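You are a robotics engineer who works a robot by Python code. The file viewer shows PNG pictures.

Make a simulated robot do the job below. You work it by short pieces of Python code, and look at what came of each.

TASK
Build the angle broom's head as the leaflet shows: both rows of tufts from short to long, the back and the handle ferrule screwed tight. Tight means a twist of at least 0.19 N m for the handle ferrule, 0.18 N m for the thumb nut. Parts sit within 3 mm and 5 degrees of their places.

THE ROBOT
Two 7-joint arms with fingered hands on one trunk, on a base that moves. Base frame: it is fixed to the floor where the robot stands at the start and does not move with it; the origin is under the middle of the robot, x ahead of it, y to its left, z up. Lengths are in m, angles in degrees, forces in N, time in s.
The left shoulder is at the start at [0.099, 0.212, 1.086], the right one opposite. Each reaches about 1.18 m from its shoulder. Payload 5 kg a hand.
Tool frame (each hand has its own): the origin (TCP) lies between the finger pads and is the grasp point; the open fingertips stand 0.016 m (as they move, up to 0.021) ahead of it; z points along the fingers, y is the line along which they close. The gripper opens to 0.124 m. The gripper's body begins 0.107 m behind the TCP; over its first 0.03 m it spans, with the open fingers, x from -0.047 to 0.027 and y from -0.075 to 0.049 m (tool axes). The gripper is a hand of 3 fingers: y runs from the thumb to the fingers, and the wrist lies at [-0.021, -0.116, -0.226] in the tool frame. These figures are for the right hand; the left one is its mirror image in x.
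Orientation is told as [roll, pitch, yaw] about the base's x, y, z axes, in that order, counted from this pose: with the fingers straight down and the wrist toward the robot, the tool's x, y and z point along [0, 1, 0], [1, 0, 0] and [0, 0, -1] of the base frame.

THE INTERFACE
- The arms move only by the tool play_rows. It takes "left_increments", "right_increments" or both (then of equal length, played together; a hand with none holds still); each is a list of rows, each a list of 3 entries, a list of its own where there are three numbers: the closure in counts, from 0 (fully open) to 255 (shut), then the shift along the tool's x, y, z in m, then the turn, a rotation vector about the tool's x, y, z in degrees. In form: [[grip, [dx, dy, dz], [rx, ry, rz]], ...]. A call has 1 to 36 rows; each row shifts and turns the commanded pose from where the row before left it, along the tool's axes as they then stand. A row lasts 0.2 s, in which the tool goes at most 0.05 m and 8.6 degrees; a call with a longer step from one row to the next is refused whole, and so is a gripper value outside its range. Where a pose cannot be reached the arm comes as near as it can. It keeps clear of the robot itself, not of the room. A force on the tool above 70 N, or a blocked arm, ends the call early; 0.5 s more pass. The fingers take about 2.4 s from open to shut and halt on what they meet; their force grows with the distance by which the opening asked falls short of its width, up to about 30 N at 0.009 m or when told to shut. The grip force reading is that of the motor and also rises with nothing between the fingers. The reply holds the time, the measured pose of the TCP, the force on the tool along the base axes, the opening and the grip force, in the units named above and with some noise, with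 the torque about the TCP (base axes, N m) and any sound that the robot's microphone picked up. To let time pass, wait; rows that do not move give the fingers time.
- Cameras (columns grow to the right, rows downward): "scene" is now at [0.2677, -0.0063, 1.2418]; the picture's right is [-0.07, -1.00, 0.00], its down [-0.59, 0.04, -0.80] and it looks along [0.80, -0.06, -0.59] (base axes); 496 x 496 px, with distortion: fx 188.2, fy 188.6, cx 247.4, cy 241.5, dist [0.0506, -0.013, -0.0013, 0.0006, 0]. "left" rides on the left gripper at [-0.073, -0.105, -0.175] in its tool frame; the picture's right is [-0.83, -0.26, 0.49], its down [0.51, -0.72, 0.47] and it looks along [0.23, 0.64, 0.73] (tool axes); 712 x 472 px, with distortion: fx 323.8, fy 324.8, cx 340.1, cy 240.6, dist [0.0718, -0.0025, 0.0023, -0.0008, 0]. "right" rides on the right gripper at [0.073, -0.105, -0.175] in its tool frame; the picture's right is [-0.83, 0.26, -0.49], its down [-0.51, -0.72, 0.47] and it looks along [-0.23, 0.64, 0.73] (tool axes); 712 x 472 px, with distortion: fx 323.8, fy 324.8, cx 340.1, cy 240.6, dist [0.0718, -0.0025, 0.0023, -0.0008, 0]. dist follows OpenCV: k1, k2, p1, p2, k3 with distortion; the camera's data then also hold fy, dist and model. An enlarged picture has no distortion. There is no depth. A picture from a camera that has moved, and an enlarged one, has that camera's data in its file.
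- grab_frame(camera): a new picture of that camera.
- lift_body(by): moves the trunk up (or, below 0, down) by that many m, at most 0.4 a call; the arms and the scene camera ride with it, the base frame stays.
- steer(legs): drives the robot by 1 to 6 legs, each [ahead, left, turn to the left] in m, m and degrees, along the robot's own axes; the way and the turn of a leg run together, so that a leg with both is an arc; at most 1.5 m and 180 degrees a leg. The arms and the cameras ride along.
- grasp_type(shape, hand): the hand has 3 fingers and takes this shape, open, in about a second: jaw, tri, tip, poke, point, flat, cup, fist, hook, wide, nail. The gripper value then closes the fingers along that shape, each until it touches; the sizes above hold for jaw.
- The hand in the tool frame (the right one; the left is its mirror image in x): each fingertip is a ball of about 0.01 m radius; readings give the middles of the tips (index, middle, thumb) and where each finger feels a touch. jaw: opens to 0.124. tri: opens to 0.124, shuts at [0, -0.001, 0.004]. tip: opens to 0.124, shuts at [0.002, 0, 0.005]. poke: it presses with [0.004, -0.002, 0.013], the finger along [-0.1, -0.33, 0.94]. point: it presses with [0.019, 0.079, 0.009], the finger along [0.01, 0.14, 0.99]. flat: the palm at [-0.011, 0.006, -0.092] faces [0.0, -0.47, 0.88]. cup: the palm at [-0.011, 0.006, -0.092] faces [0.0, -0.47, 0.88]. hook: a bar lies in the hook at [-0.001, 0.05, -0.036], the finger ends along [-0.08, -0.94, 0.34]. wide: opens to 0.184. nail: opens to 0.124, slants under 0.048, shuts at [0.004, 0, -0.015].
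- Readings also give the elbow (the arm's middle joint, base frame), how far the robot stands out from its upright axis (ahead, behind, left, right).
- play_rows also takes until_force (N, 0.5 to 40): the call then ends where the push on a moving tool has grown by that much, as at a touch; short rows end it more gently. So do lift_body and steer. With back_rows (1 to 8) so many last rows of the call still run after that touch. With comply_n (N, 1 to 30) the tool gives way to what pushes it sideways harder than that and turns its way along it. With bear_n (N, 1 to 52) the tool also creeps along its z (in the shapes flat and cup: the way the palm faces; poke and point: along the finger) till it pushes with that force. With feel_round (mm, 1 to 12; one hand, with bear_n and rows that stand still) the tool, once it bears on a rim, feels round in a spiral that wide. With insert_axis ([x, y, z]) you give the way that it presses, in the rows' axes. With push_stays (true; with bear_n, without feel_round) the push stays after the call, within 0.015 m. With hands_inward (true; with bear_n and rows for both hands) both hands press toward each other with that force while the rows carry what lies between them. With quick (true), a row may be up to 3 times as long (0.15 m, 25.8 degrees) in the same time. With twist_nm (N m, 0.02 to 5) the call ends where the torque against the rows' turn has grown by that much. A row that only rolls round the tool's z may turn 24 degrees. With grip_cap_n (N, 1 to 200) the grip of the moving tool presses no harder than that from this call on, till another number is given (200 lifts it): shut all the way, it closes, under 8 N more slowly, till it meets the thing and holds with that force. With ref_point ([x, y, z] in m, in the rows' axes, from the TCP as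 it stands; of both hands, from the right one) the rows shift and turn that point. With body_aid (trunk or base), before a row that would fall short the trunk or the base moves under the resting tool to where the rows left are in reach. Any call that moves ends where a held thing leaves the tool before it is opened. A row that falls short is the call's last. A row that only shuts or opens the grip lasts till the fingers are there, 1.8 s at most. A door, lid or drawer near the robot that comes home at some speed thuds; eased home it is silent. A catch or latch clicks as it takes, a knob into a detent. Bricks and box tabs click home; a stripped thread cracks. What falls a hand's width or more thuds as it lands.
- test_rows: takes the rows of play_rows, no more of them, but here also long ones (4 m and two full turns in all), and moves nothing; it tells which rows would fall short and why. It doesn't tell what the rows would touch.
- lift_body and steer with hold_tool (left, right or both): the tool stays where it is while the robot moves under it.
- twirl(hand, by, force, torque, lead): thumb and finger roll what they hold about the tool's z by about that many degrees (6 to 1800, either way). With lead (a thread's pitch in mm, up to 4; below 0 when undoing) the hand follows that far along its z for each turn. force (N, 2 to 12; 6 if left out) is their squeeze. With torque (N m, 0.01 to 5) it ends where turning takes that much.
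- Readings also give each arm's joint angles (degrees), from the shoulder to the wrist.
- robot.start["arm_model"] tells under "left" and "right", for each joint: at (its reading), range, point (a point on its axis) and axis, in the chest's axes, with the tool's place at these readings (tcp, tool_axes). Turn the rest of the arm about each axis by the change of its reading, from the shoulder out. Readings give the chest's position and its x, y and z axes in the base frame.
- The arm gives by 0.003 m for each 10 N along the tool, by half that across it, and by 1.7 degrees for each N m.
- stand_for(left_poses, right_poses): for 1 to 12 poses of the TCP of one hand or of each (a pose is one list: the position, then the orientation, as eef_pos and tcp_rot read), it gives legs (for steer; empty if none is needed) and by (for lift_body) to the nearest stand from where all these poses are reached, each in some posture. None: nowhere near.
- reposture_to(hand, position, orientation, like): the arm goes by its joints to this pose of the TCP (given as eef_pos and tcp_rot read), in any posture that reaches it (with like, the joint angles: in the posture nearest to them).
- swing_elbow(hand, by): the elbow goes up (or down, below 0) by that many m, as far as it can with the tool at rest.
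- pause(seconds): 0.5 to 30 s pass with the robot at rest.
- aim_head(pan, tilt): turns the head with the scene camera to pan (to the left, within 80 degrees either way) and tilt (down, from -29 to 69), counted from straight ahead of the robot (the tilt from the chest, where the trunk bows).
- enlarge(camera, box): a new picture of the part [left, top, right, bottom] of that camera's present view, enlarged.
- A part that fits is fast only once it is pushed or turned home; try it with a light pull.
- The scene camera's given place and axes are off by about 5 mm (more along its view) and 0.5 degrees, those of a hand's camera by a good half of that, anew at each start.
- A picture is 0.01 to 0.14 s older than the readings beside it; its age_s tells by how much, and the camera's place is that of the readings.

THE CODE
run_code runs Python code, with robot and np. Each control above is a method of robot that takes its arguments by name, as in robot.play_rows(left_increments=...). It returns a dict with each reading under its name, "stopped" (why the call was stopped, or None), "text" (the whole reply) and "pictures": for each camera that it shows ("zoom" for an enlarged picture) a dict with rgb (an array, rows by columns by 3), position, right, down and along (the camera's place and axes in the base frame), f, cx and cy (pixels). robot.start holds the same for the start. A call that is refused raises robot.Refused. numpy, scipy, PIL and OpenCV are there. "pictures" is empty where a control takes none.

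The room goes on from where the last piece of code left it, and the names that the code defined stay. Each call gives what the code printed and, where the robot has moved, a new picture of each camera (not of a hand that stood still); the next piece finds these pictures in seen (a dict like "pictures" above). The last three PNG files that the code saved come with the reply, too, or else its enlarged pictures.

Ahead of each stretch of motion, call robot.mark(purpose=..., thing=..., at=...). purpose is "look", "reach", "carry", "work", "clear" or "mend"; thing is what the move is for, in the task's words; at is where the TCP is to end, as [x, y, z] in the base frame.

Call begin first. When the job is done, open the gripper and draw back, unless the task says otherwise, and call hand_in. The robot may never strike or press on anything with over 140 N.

Request:
begin()

```text
The code runs in /workdir/runs/start0.
t: 0.0
left_eef_pos: [0.7495, 0.2439, 1.213]
left_tcp_rot: [0.0, 0.0, -0.1]
left_wrist_force: [0.3, 0.0, 0.0]
left_moment: [0.02, 0.01, -0.01]
left_grip_width: 0.1235
left_finger_force: 0.1
left_shape: jaw
left_fingertips: [[-0.0092, 0.0711, 0.0042], [0.0157, 0.0711, 0.005], [0.0001, -0.0723, 0.0028]]
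left_joint angles: [124.3, 40.8, -39.4, 100.8, 63.6, -115.2, 41.0]
left_elbow: [0.4789, 0.5055, 1.102]
right_eef_pos: [0.5637, -0.4036, 1.1505]
right_tcp_rot: [-0.1, 0.0, 0.1]
right_wrist_force: [0.4, -0.1, -0.5]
right_moment: [0.01, 0.0, -0.01]
right_grip_width: 0.1236
right_finger_force: 0.1
right_shape: jaw
right_fingertips: [[0.0091, 0.0706, 0.0037], [-0.0157, 0.0718, 0.0052], [-0.0002, -0.0719, 0.0014]]
right_joint angles: [100.1, 68.3, -12.8, 123.2, 81.6, -113.4, 38.9]
right_elbow: [0.2791, -0.6537, 1.0363]
trunk travel left (down, up): [-0.275, 0.288]
robot x, y, heading: [-0.0005, -0.0005, 0.0]
stands out: [0.846, 0.297, 0.605, 0.748]
chest position: [0.084, -0.0002, 1.0984]
chest axes: [[0.8074, 0.0, -0.59], [0.0, 1.0, 0.0], [0.59, 0.0, 0.8074]]
head pan, tilt: [-4.0, 36.4]
at 0 s; pictures: scene, right, left
```

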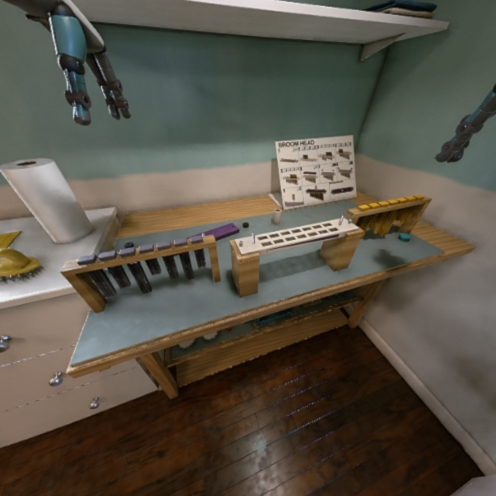

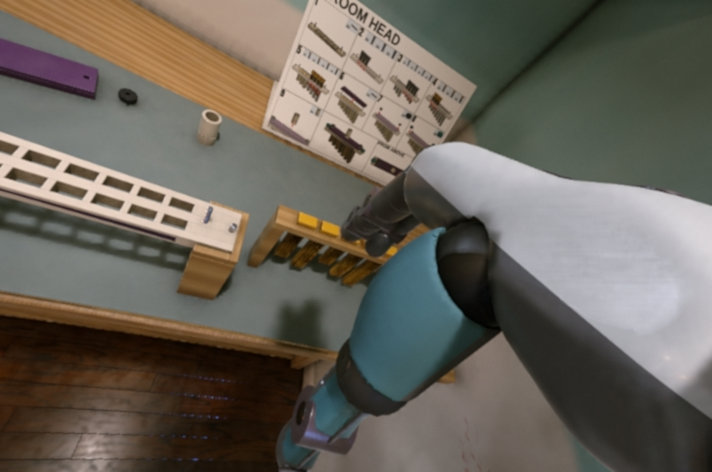

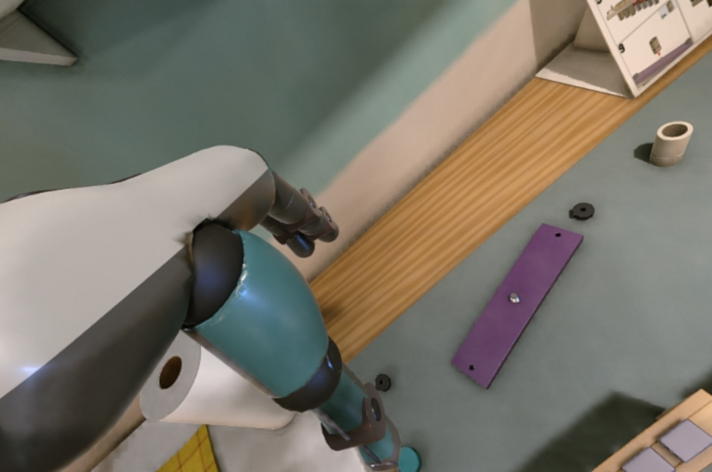

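```python
import time
print(robot.start.keys())
from PIL import Image
def sv(p,name,s=1):
    im=Image.fromarray(p['rgb'] if isinstance(p,dict) else p)
    if s!=1: im=im.resize((int(im.width*s),int(im.height*s)),Image.LANCZOS)
    im.save(name)
r=robot.enlarge(camera='scene',box=[270,128,362,220])
print(r['text']); print({k:v for k,v in r['pictures']['zoom'].items() if k!='rgb'}, r['pictures']['zoom']['rgb'].shape)
sv(r['pictures']['zoom'],'a.png',1.5)
r=robot.enlarge(camera='right',box=[260,0,480,190])
sv(r['pictures']['zoom'],'b.png',1.5)
print(robot.start['arm_model'])
print({k:v for k,v in robot.start['pictures']['right'].items() if k!='rgb'})
```

```text
dict_keys(['stopped', 'text', 't', 'left_eef_pos', 'left_tcp_rot', 'left_wrist_force', 'left_moment', 'left_grip_width', 'left_finger_force', 'left_shape', 'left_fingertips', 'left_joint angles', 'left_elbow', 'right_eef_pos', 'right_tcp_rot', 'right_wrist_force', 'right_moment', 'right_grip_width', 'right_finger_force', 'right_shape', 'right_fingertips', 'right_joint angles', 'right_elbow', 'trunk travel left (down, up)', 'robot x, y, heading', 'stands out', 'chest position', 'chest axes', 'head pan, tilt', 'pictures', 'arm_model'])
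5.49 times; it has an f, cx and cy of its own
{'position': array([ 0.2677, -0.0063,  1.2418]), 'right': array([-0.0705, -0.9975,  0.    ]), 'down': array([-0.5925,  0.0419, -0.8045]), 'along': array([ 0.8025, -0.0567, -0.594 ]), 'f': 1033.0, 'cx': -121.8, 'cy': 610.4, 'age_s': 0.026} (496, 496, 3)
{'left': {'at': [124.33, 40.82, -39.36, 100.77, 63.63, -115.17, 41.01], 'range': [[-66.0, 170.0], [-23.0, 147.0], [-147.0, 147.0], [2.0, 144.0], [-164.0, 164.0], [-115.0, 115.0], [-172.0, 172.0]], 'point': [[0.02, 0.1279, 0.0], [0.02, 0.2117, 0.0], [0.1097, 0.3055, 0.0613], [0.3156, 0.5072, 0.2355], [0.3075, 0.4431, 0.3663], [0.2448, 0.2648, 0.5996], [0.2974, 0.2648, 0.5837]], 'axis': [[0.0, -1.0, 0.0], [-0.564, 0.0, 0.8258], [-0.6249, -0.6536, -0.4269], [0.775, -0.5851, -0.2387], [0.2089, 0.5937, -0.7771], [-0.1901, -0.7548, -0.6278], [-0.957, -0.0001, 0.2899]], 'slides': [False, False, False, False, False, False, False], 'tcp': [0.4713, 0.2435, 0.4858], 'tool_axes': [[-0.0002, 1.0, -0.0003], [0.8075, 0.0003, 0.5898], [0.5898, -0.0002, -0.8075]]}, 'right': {'at': [100.14, 68.27, -12.83, 123.16, 81.56, -113.38, 38.94], 'range': [[-66.0, 170.0], [-23.0, 147.0], [-147.0, 147.0], [2.0, 144.0], [-164.0, 164.0], [-115.0, 115.0], [-172.0, 172.0]], 'point': [[0.02, -0.128, 0.0], [0.02, -0.2117, 0.0], [0.0723, -0.3451, 0.0093], [0.1955, -0.6532, 0.0669], [0.1826, -0.598, 0.2013], [0.1306, -0.4247, 0.441], [0.1833, -0.4247, 0.425]], 'axis': [[0.0, -1.0, 0.0], [0.176, 0.0, -0.9844], [0.3644, -0.929, 0.0652], [-0.9307, -0.361, 0.0592], [-0.173, 0.577, 0.7982], [0.1821, -0.7777, 0.6016], [0.9571, 0.0, -0.2897]], 'slides': [False, False, False, False, False, False, False], 'tcp': [0.3572, -0.4034, 0.3272], 'tool_axes': [[0.0, 1.0, 0.0], [0.8074, 0.0, 0.59], [0.59, 0.0, -0.8074]]}}
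{'position': array([ 0.4598, -0.3302,  1.3266]), 'right': array([ 0.262 , -0.8294,  0.4935]), 'down': array([-0.7221, -0.5077, -0.4699]), 'along': array([ 0.6402, -0.2332, -0.7319]), 'f': 323.8, 'cx': 340.1, 'cy': 240.6, 'fy': 324.8, 'dist': array([ 0.0718, -0.0025,  0.0023, -0.0008,  0.    ]), 'model': 'radial', 'age_s': 0.031}
at 0 s; pictures: a.png, b.png
```

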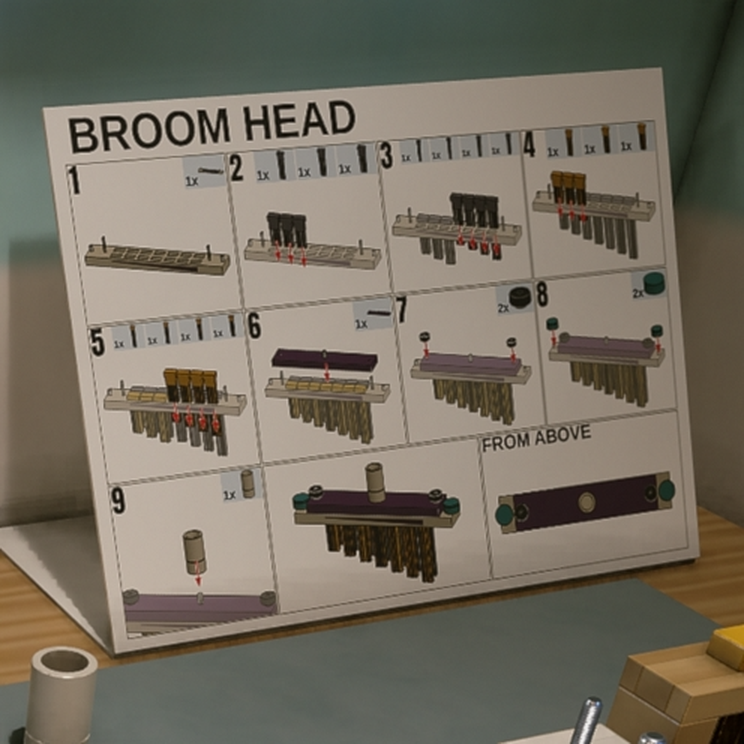

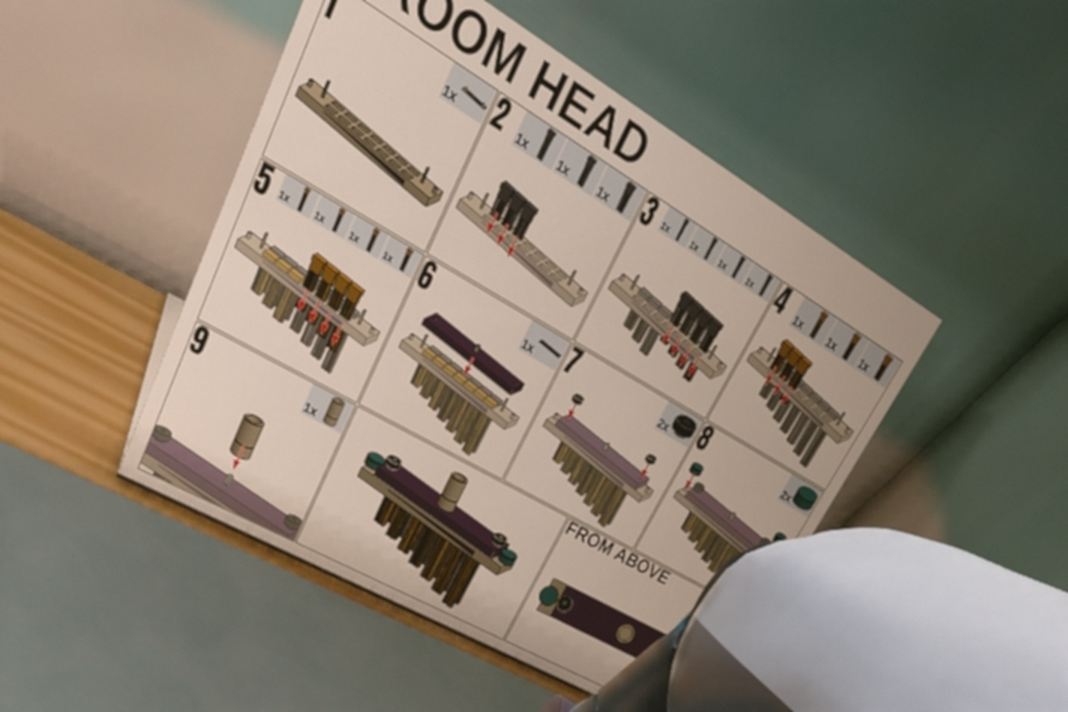

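```python
def zoom(cam,box,name=None,s=1.5):
    r=robot.enlarge(camera=cam,box=list(box))
    p=r['pictures']['zoom']
    if name: sv(p,name,s)
    return p
z1=zoom('right',[290,10,400,110],'a.png',1.7)
z2=zoom('right',[365,45,475,145],'b.png',1.7)
z3=zoom('right',[260,65,400,185],'c.png',1.7)
```

```text
at 0 s; pictures: a.png, b.png, c.png
```

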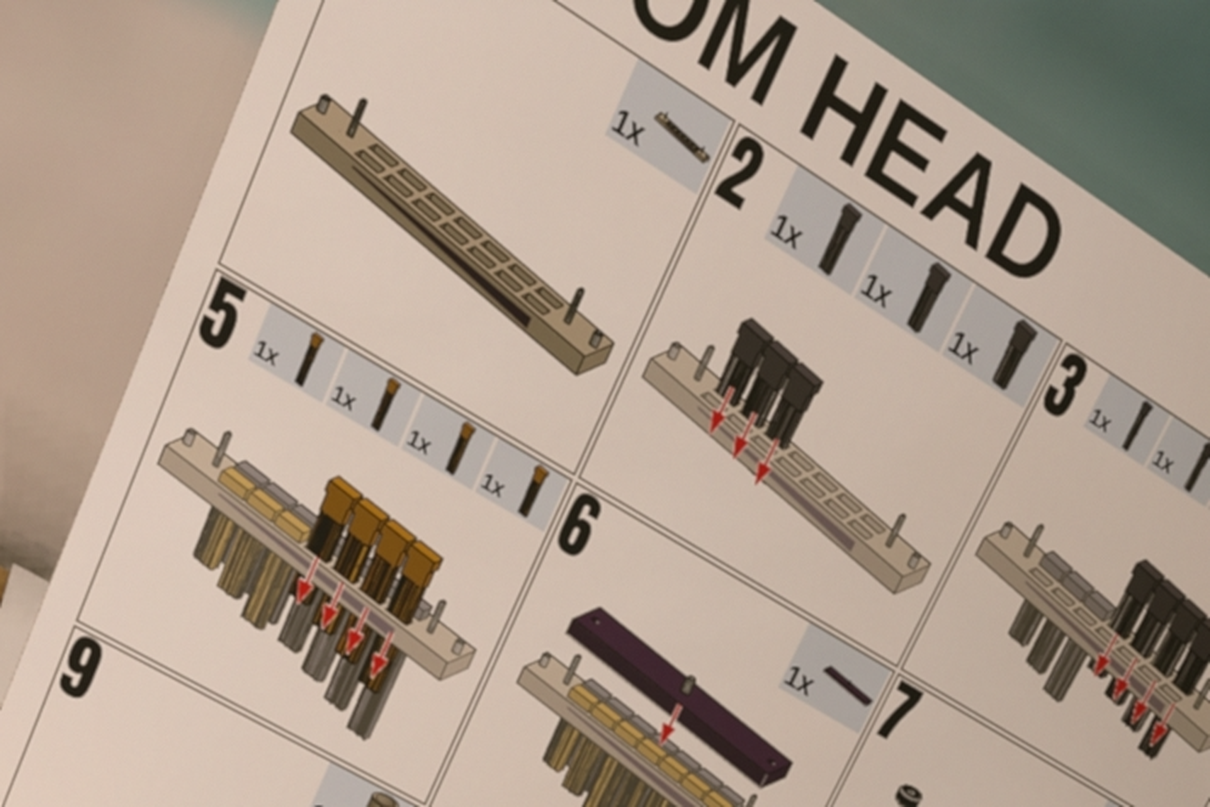

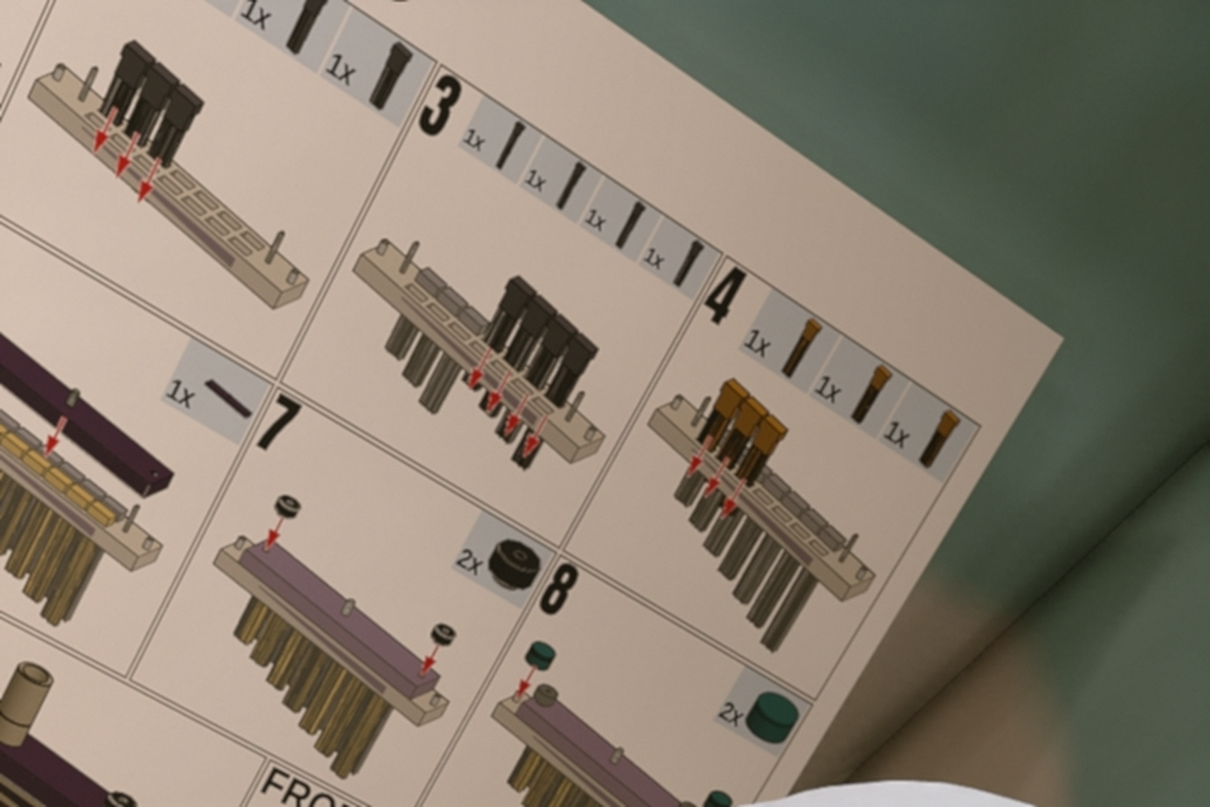

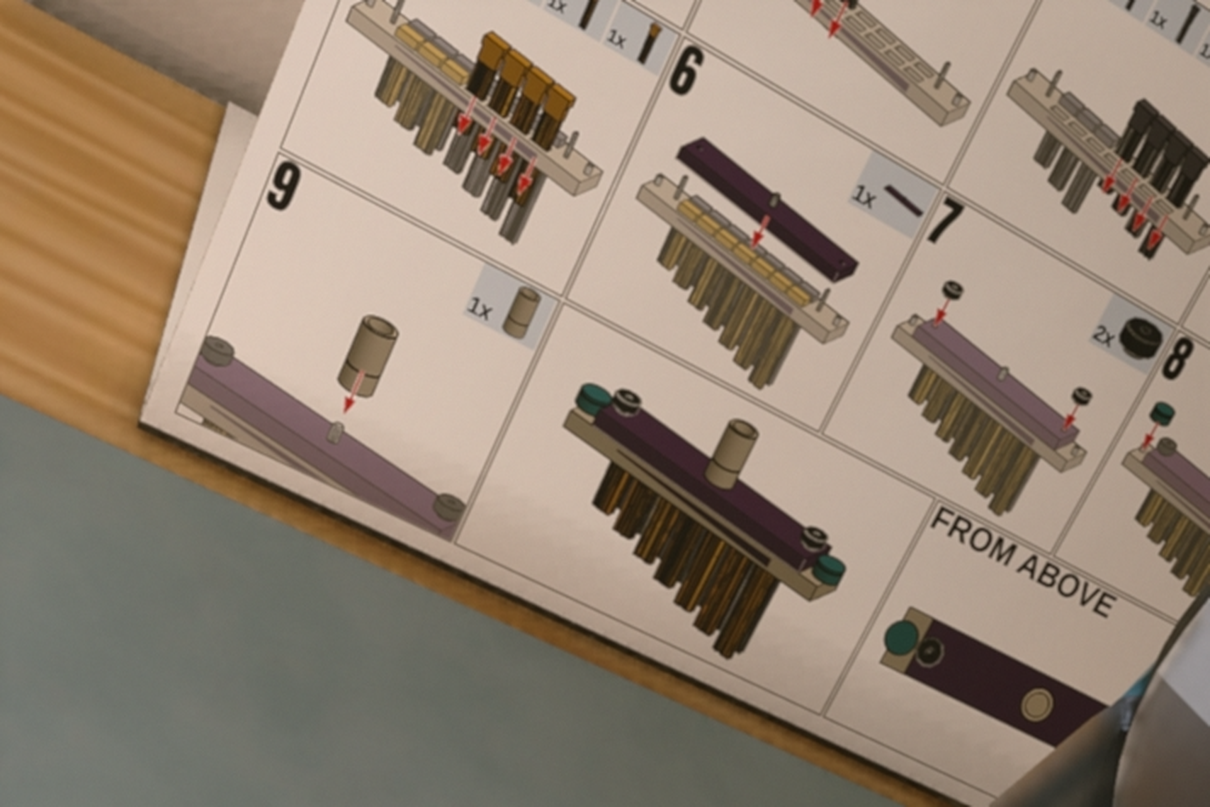

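```python
z1=zoom('scene',[55,190,235,330],'a.png',2)
z2=zoom('scene',[220,195,370,305],'b.png',2)
z3=zoom('scene',[335,175,445,265],'c.png',2)
```

```text
at 0 s; pictures: a.png, b.png, c.png
```

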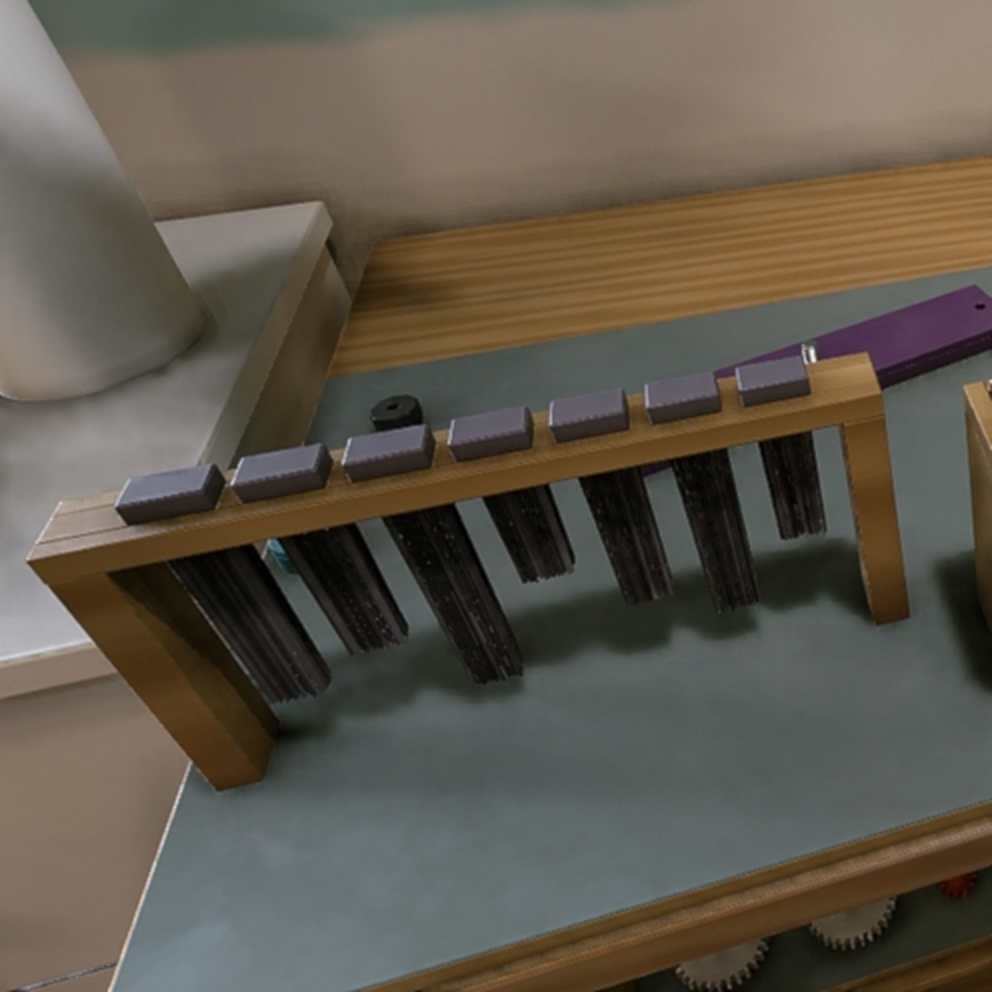

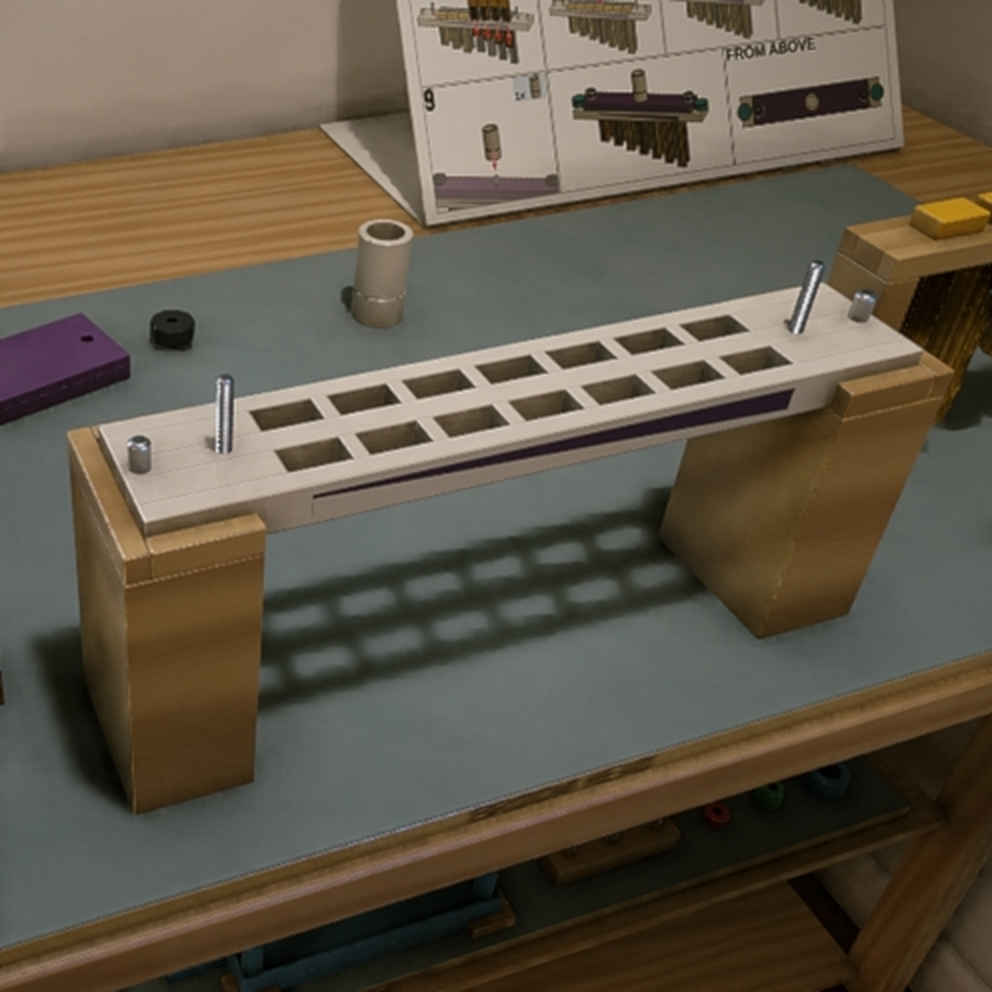

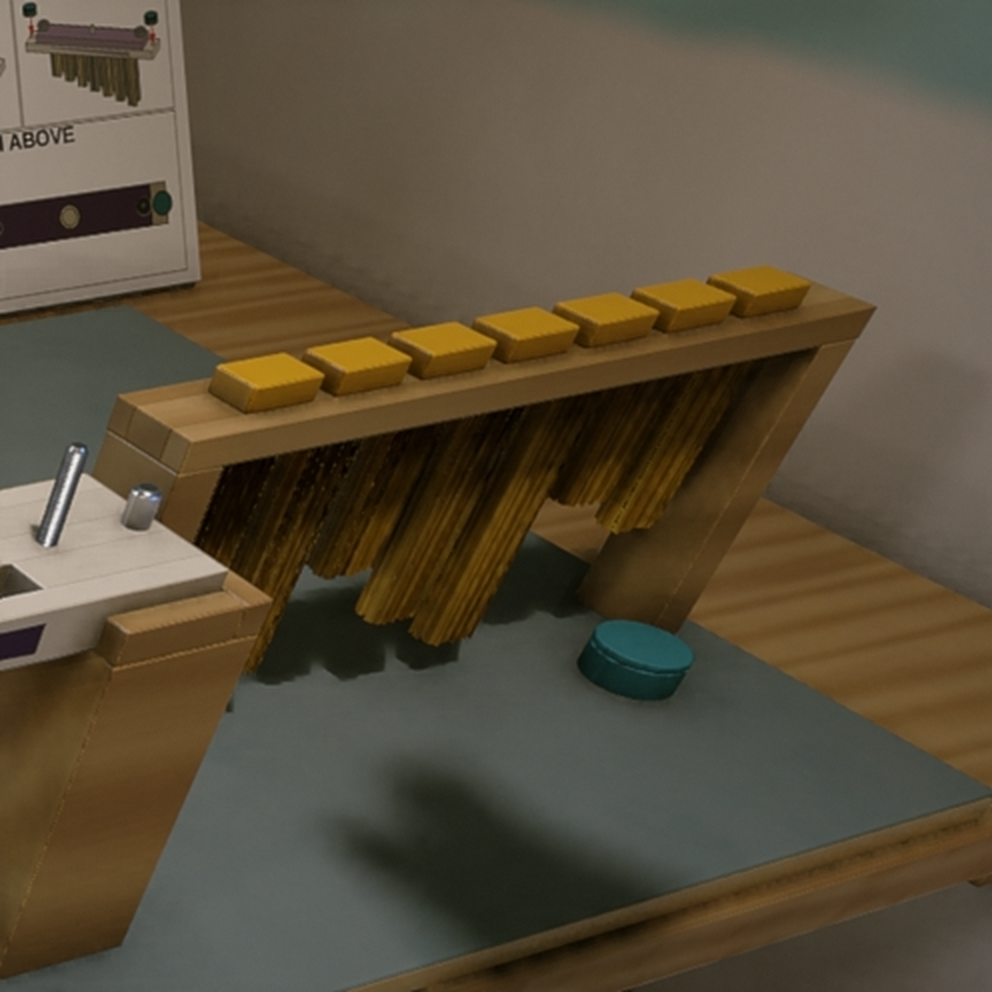

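```python
import cv2, pickle
from scipy.spatial.transform import Rotation as Rot
from scipy.optimize import least_squares
S0=robot.start['pictures']
def ray(p,u,v):
    if 'dist' in p:
        K=np.array([[p['f'],0,p['cx']],[0,p.get('fy',p['f']),p['cy']],[0,0,1]])
        x,y=cv2.undistortPointsIter(np.array([[[u,v]]],float),K,np.array(p['dist']),None,None,(3,50,1e-9))[0,0] if hasattr(cv2,'undistortPointsIter') else cv2.undistortPoints(np.array([[[u,v]]],float),K,np.array(p['dist']))[0,0]
    else:
        x=(u-p['cx'])/p['f']; y=(v-p['cy'])/p['f']
    d=x*np.array(p['right'])+y*np.array(p['down'])+np.array(p['along'])
    return np.array(p['position']), d/np.linalg.norm(d)
def proj(p,X):
    X=np.atleast_2d(np.array(X,float))-np.array(p['position'])
    c=np.stack([X@np.array(p['right']),X@np.array(p['down']),X@np.array(p['along'])],1)
    x=c[:,0]/c[:,2]; y=c[:,1]/c[:,2]
    if 'dist' in p:
        k1,k2,p1,p2,k3=p['dist']; r2=x*x+y*y; f=1+k1*r2+k2*r2*r2+k3*r2**3
        x,y=x*f+2*p1*x*y+p2*(r2+2*x*x), y*f+p1*(r2+2*y*y)+2*p2*x*y
    return np.stack([p['f']*x+p['cx'],p.get('fy',p['f'])*y+p['cy']],1)
def onz(p,u,v,z):
    o,d=ray(p,u,v); return o+d*(z-o[2])/d[2]
def tri(*obs):
    A=np.zeros((3,3));b=np.zeros(3);R=[]
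    for p,u,v in obs:
        o,d=ray(p,u,v);M=np.eye(3)-np.outer(d,d);A+=M;b+=M@o;R.append((o,M))
    X=np.linalg.solve(A,b)
    return X,[round(1000*np.linalg.norm(M@(X-o)),1) for o,M in R]
def scaled(p,s):
    q=dict(p); q['rgb']=np.array(Image.fromarray(p['rgb']).resize((int(round(p['rgb'].shape[1]*s)),int(round(p['rgb'].shape[0]*s))),Image.LANCZOS))
    q['f']=p['f']*s; q['cx']=(p['cx']+.5)*s-.5; q['cy']=(p['cy']+.5)*s-.5
    if 'fy' in p: q['fy']=p['fy']*s
    return q
def Z(cam,box,name=None,s=1.5):
    p=scaled(robot.enlarge(camera=cam,box=[int(b) for b in box])['pictures']['zoom'],s)
    if name: sv(p,name)
    return p
np.set_printoptions(precision=4,suppress=True,linewidth=160)
sc1=scaled(z1,2);sc2=scaled(z2,2);sc3=scaled(z3,2)
r1=Z('right',[0,20,270,310],'a.png',2)
r2=Z('right',[230,180,420,310],'b.png',1.5)
l1=Z('left',[340,100,712,472],'c.png',2)
print(r1['rgb'].shape,r2['rgb'].shape,l1['rgb'].shape)
```

```text
(950, 1424, 3) (712, 1068, 3) (950, 1424, 3)
at 0 s; pictures: a.png, b.png, c.png
```

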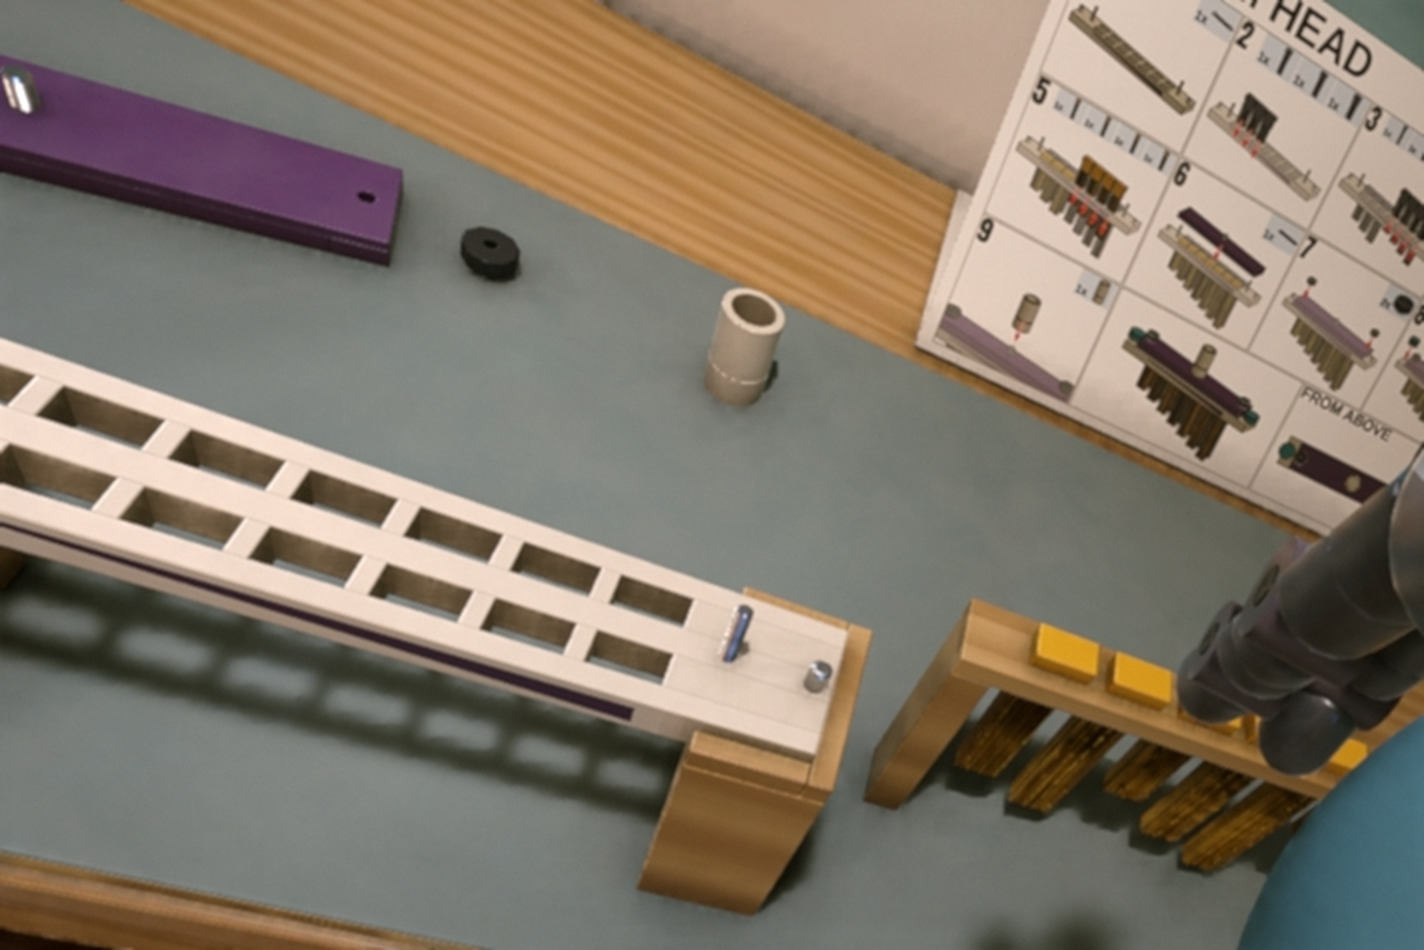

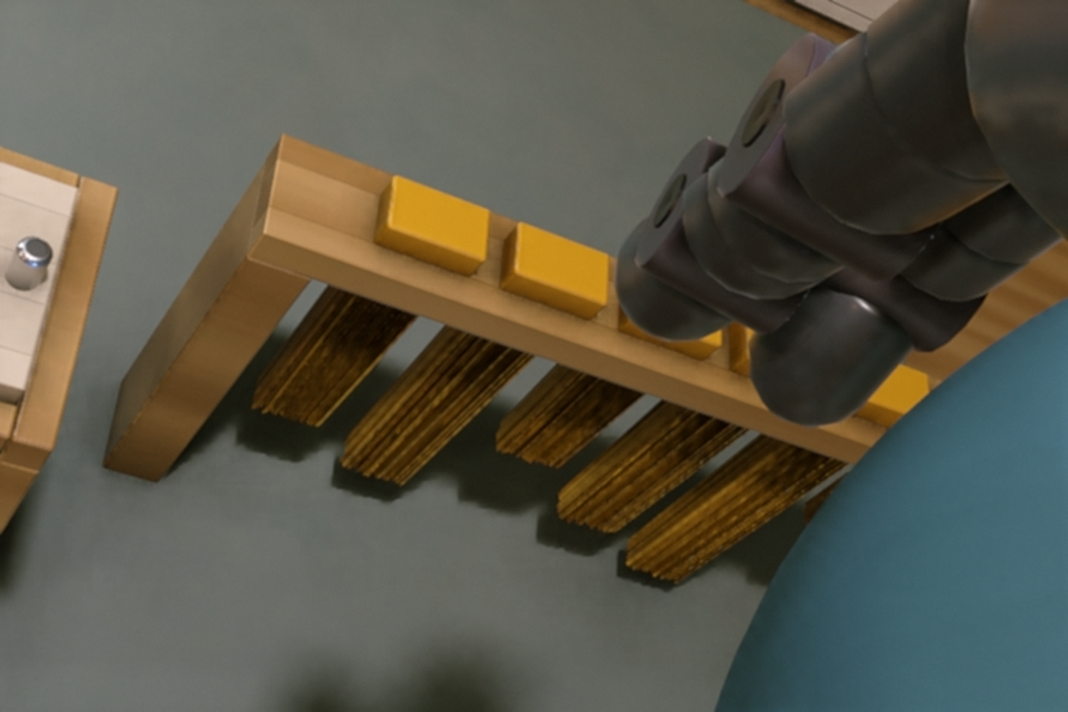

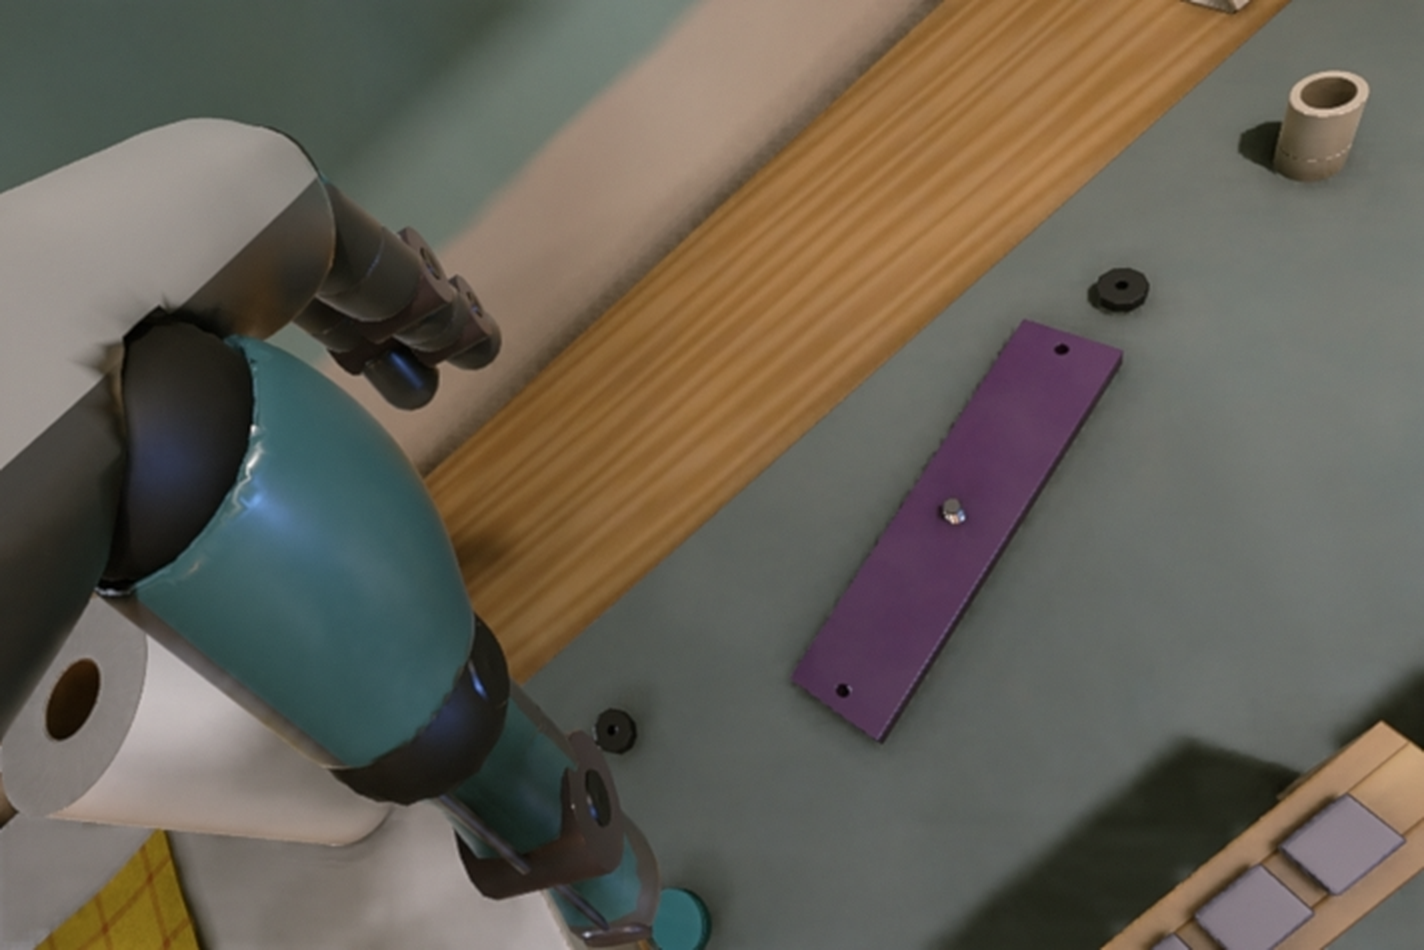

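```python
for n,o in dict(
 studR=[(sc2,817,265),(r1,745,609)],
 pinR=[(sc2,863,296),(r1,820,669)],
 fer=[(sc2,384,232),(r1,752,310),(l1,1329,92)],
 nut=[(sc2,172,320),(r1,490,244),(l1,1122,286)],
 holeR=[(sc2,87,338),(r1,366,197),(l1,1061,350)],
 pstud=[(sc1,809,345),(r1,14,75),(l1,952,507)],
 nut2=[(sc1,396,406),(l1,614,730)],
 cFR=[(sc2,920,352),(r1,816,755)],
 legFR=[(sc2,848,613),(r1,757,913)],
 legFL=[(sc2,762,638),(r1,640,887)],
 h7f=[(sc2,791,365),(r1,663,684)],
 y1a=[(sc3,251,386),(r2,388,226)],
 y1b=[(sc3,325,374),(r2,485,259)],
 y1c=[(sc3,287,353),(r2,489,211)],
 y1d=[(sc3,217,365),(r2,394,176)],
 d7=[(sc1,801,357),(l1,1348,795)],
 d7b=[(sc1,809,377),(l1,1404,842)],
 rackc=[(sc1,867,353),(l1,1381,722)],
).items():
    print(n,*tri(*o))
```

```text
studR [ 0.6794 -0.2778  1.0083] [np.float64(0.9), np.float64(0.9)]
pinR [ 0.6871 -0.3067  0.9887] [np.float64(0.5), np.float64(0.5)]
fer [ 0.9291 -0.1695  0.897 ] [np.float64(1.6), np.float64(3.1), np.float64(2.3)]
nut [ 0.9073 -0.0427  0.855 ] [np.float64(1.9), np.float64(2.1), np.float64(1.5)]
holeR [0.8885 0.0074 0.8564] [np.float64(1.9), np.float64(2.2), np.float64(1.5)]
pstud [0.8282 0.1122 0.8708] [np.float64(1.3), np.float64(2.0), np.float64(1.4)]
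nut2 [0.8033 0.353  0.8559] [np.float64(0.3), np.float64(0.3)]
cFR [ 0.6629 -0.3211  0.977 ] [np.float64(0.3), np.float64(0.3)]
legFR [ 0.6575 -0.3327  0.8413] [np.float64(0.7), np.float64(0.7)]
legFL [ 0.6437 -0.286   0.843 ] [np.float64(0.9), np.float64(0.9)]
h7f [ 0.6579 -0.2666  0.9771] [np.float64(0.7), np.float64(0.7)]
y1a [ 0.7465 -0.3728  0.9889] [np.float64(0.4), np.float64(0.4)]
y1b [ 0.7517 -0.3985  0.9903] [np.float64(0.4), np.float64(0.4)]
y1c [ 0.7658 -0.3943  0.9908] [np.float64(0.5), np.float64(0.5)]
y1d [ 0.7601 -0.3686  0.99  ] [np.float64(0.1), np.float64(0.1)]
d7 [0.6493 0.0777 0.9837] [np.float64(0.0), np.float64(0.0)]
d7b [0.6341 0.0733 0.9835] [np.float64(0.8), np.float64(0.8)]
rackc [0.6644 0.0522 0.9742] [np.float64(0.1), np.float64(0.1)]
at 0 s; pictures: none, as the robot has not moved
```

```python
for n,(u,v) in dict(FL=(146,524),BL=(99,426),FR=(920,352),BR=(827,284),b1a=(249,411),b1b=(310,398),b1c=(324,419),b1d=(262,431),f1a=(274,451),f1b=(338,437),f1c=(354,459),f1d=(289,473),b7a=(680,322),b7b=(726,313),b7c=(749,330),b7d=(702,340),f7a=(719,355),f7b=(766,345),f7c=(791,365),f7d=(743,375),studLb=(224,451),pinLb=(140,467),studRb=(797,330),pinRb=(859,316)).items():
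    print(n,onz(sc2,u,v,0.977))
for n,(u,v) in dict(d1=(172,482),d2=(282,462),d3=(388,444),d4=(490,424),d5=(589,406),d6=(682,388),d7=(773,371)).items():
    print(n,onz(sc1,u,v,0.9845))
for n,(u,v) in dict(y1=(270,369),y2=(360,353),y3=(446,338),y4=(528,322),y5=(609,308),y6=(686,293),y7=(761,279)).items():
    print(n,onz(sc3,u,v,0.990))
print('capR',onz(sc3,641,646,0.856),'capL',onz(l1,680,920,0.856), 'holeL',onz(l1,843,691,0.856))
sc=S0['scene']
for n,(u,v,z) in dict(tFL=(67,372,.842),tFR=(474,247,.842),tBR=(357,194,.842),tBL=(122,214,.842)).items(): print(n,onz(sc,u,v,z))
sv(scaled(sc,2.5),'a.png')
s4=Z('scene',[0,130,150,330],'b.png',2)
s5=Z('scene',[100,0,460,200],'c.png',2)
```

```text
FL [ 0.5805 -0.016   0.977 ]
BL [ 0.6357 -0.0017  0.977 ]
FR [ 0.6624 -0.321   0.977 ]
BR [ 0.7167 -0.3105  0.977 ]
b1a [ 0.6412 -0.0563  0.977 ]
b1b [ 0.6479 -0.0796  0.977 ]
b1c [ 0.6343 -0.0827  0.977 ]
b1d [ 0.6286 -0.0595  0.977 ]
f1a [ 0.6165 -0.0623  0.977 ]
f1b [ 0.6231 -0.0859  0.977 ]
f1c [ 0.61   -0.0892  0.977 ]
f1d [ 0.6038 -0.0658  0.977 ]
b7a [ 0.6909 -0.2366  0.977 ]
b7b [ 0.6965 -0.258   0.977 ]
b7c [ 0.683  -0.2617  0.977 ]
b7d [ 0.677 -0.24   0.977]
f7a [ 0.6658 -0.2422  0.977 ]
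f7b [ 0.6716 -0.2635  0.977 ]
f7c [ 0.657  -0.2668  0.977 ]
f7d [ 0.6515 -0.2455  0.977 ]
studLb [ 0.6177 -0.0449  0.977 ]
pinLb [ 0.6107 -0.0153  0.977 ]
studRb [ 0.6816 -0.2808  0.977 ]
pinRb [ 0.6904 -0.3109  0.977 ]
d1 [0.5835 0.2944 0.9845]
d2 [0.5924 0.2605 0.9845]
d3 [0.6005 0.2259 0.9845]
d4 [0.6103 0.1918 0.9845]
d5 [0.6194 0.1569 0.9845]
d6 [0.6291 0.1227 0.9845]
d7 [0.6386 0.0877 0.9845]
y1 [ 0.7561 -0.3837  0.99  ]
y2 [ 0.765  -0.4186  0.99  ]
y3 [ 0.7736 -0.4529  0.99  ]
y4 [ 0.7833 -0.4875  0.99  ]
y5 [ 0.7919 -0.5218  0.99  ]
y6 [ 0.8016 -0.5564  0.99  ]
y7 [ 0.8108 -0.5908  0.99  ]
capR [ 0.7821 -0.5937  0.856 ] capL [0.6986 0.3529 0.856 ] holeL [0.7694 0.2166 0.856 ]
tFL [0.4349 0.3088 0.842 ]
tFR [ 0.7232 -0.7851  0.842 ]
tBR [ 1.1858 -0.65    0.842 ]
tBL [1.0457 0.4853 0.842 ]
at 0 s; pictures: a.png, b.png, c.png
```

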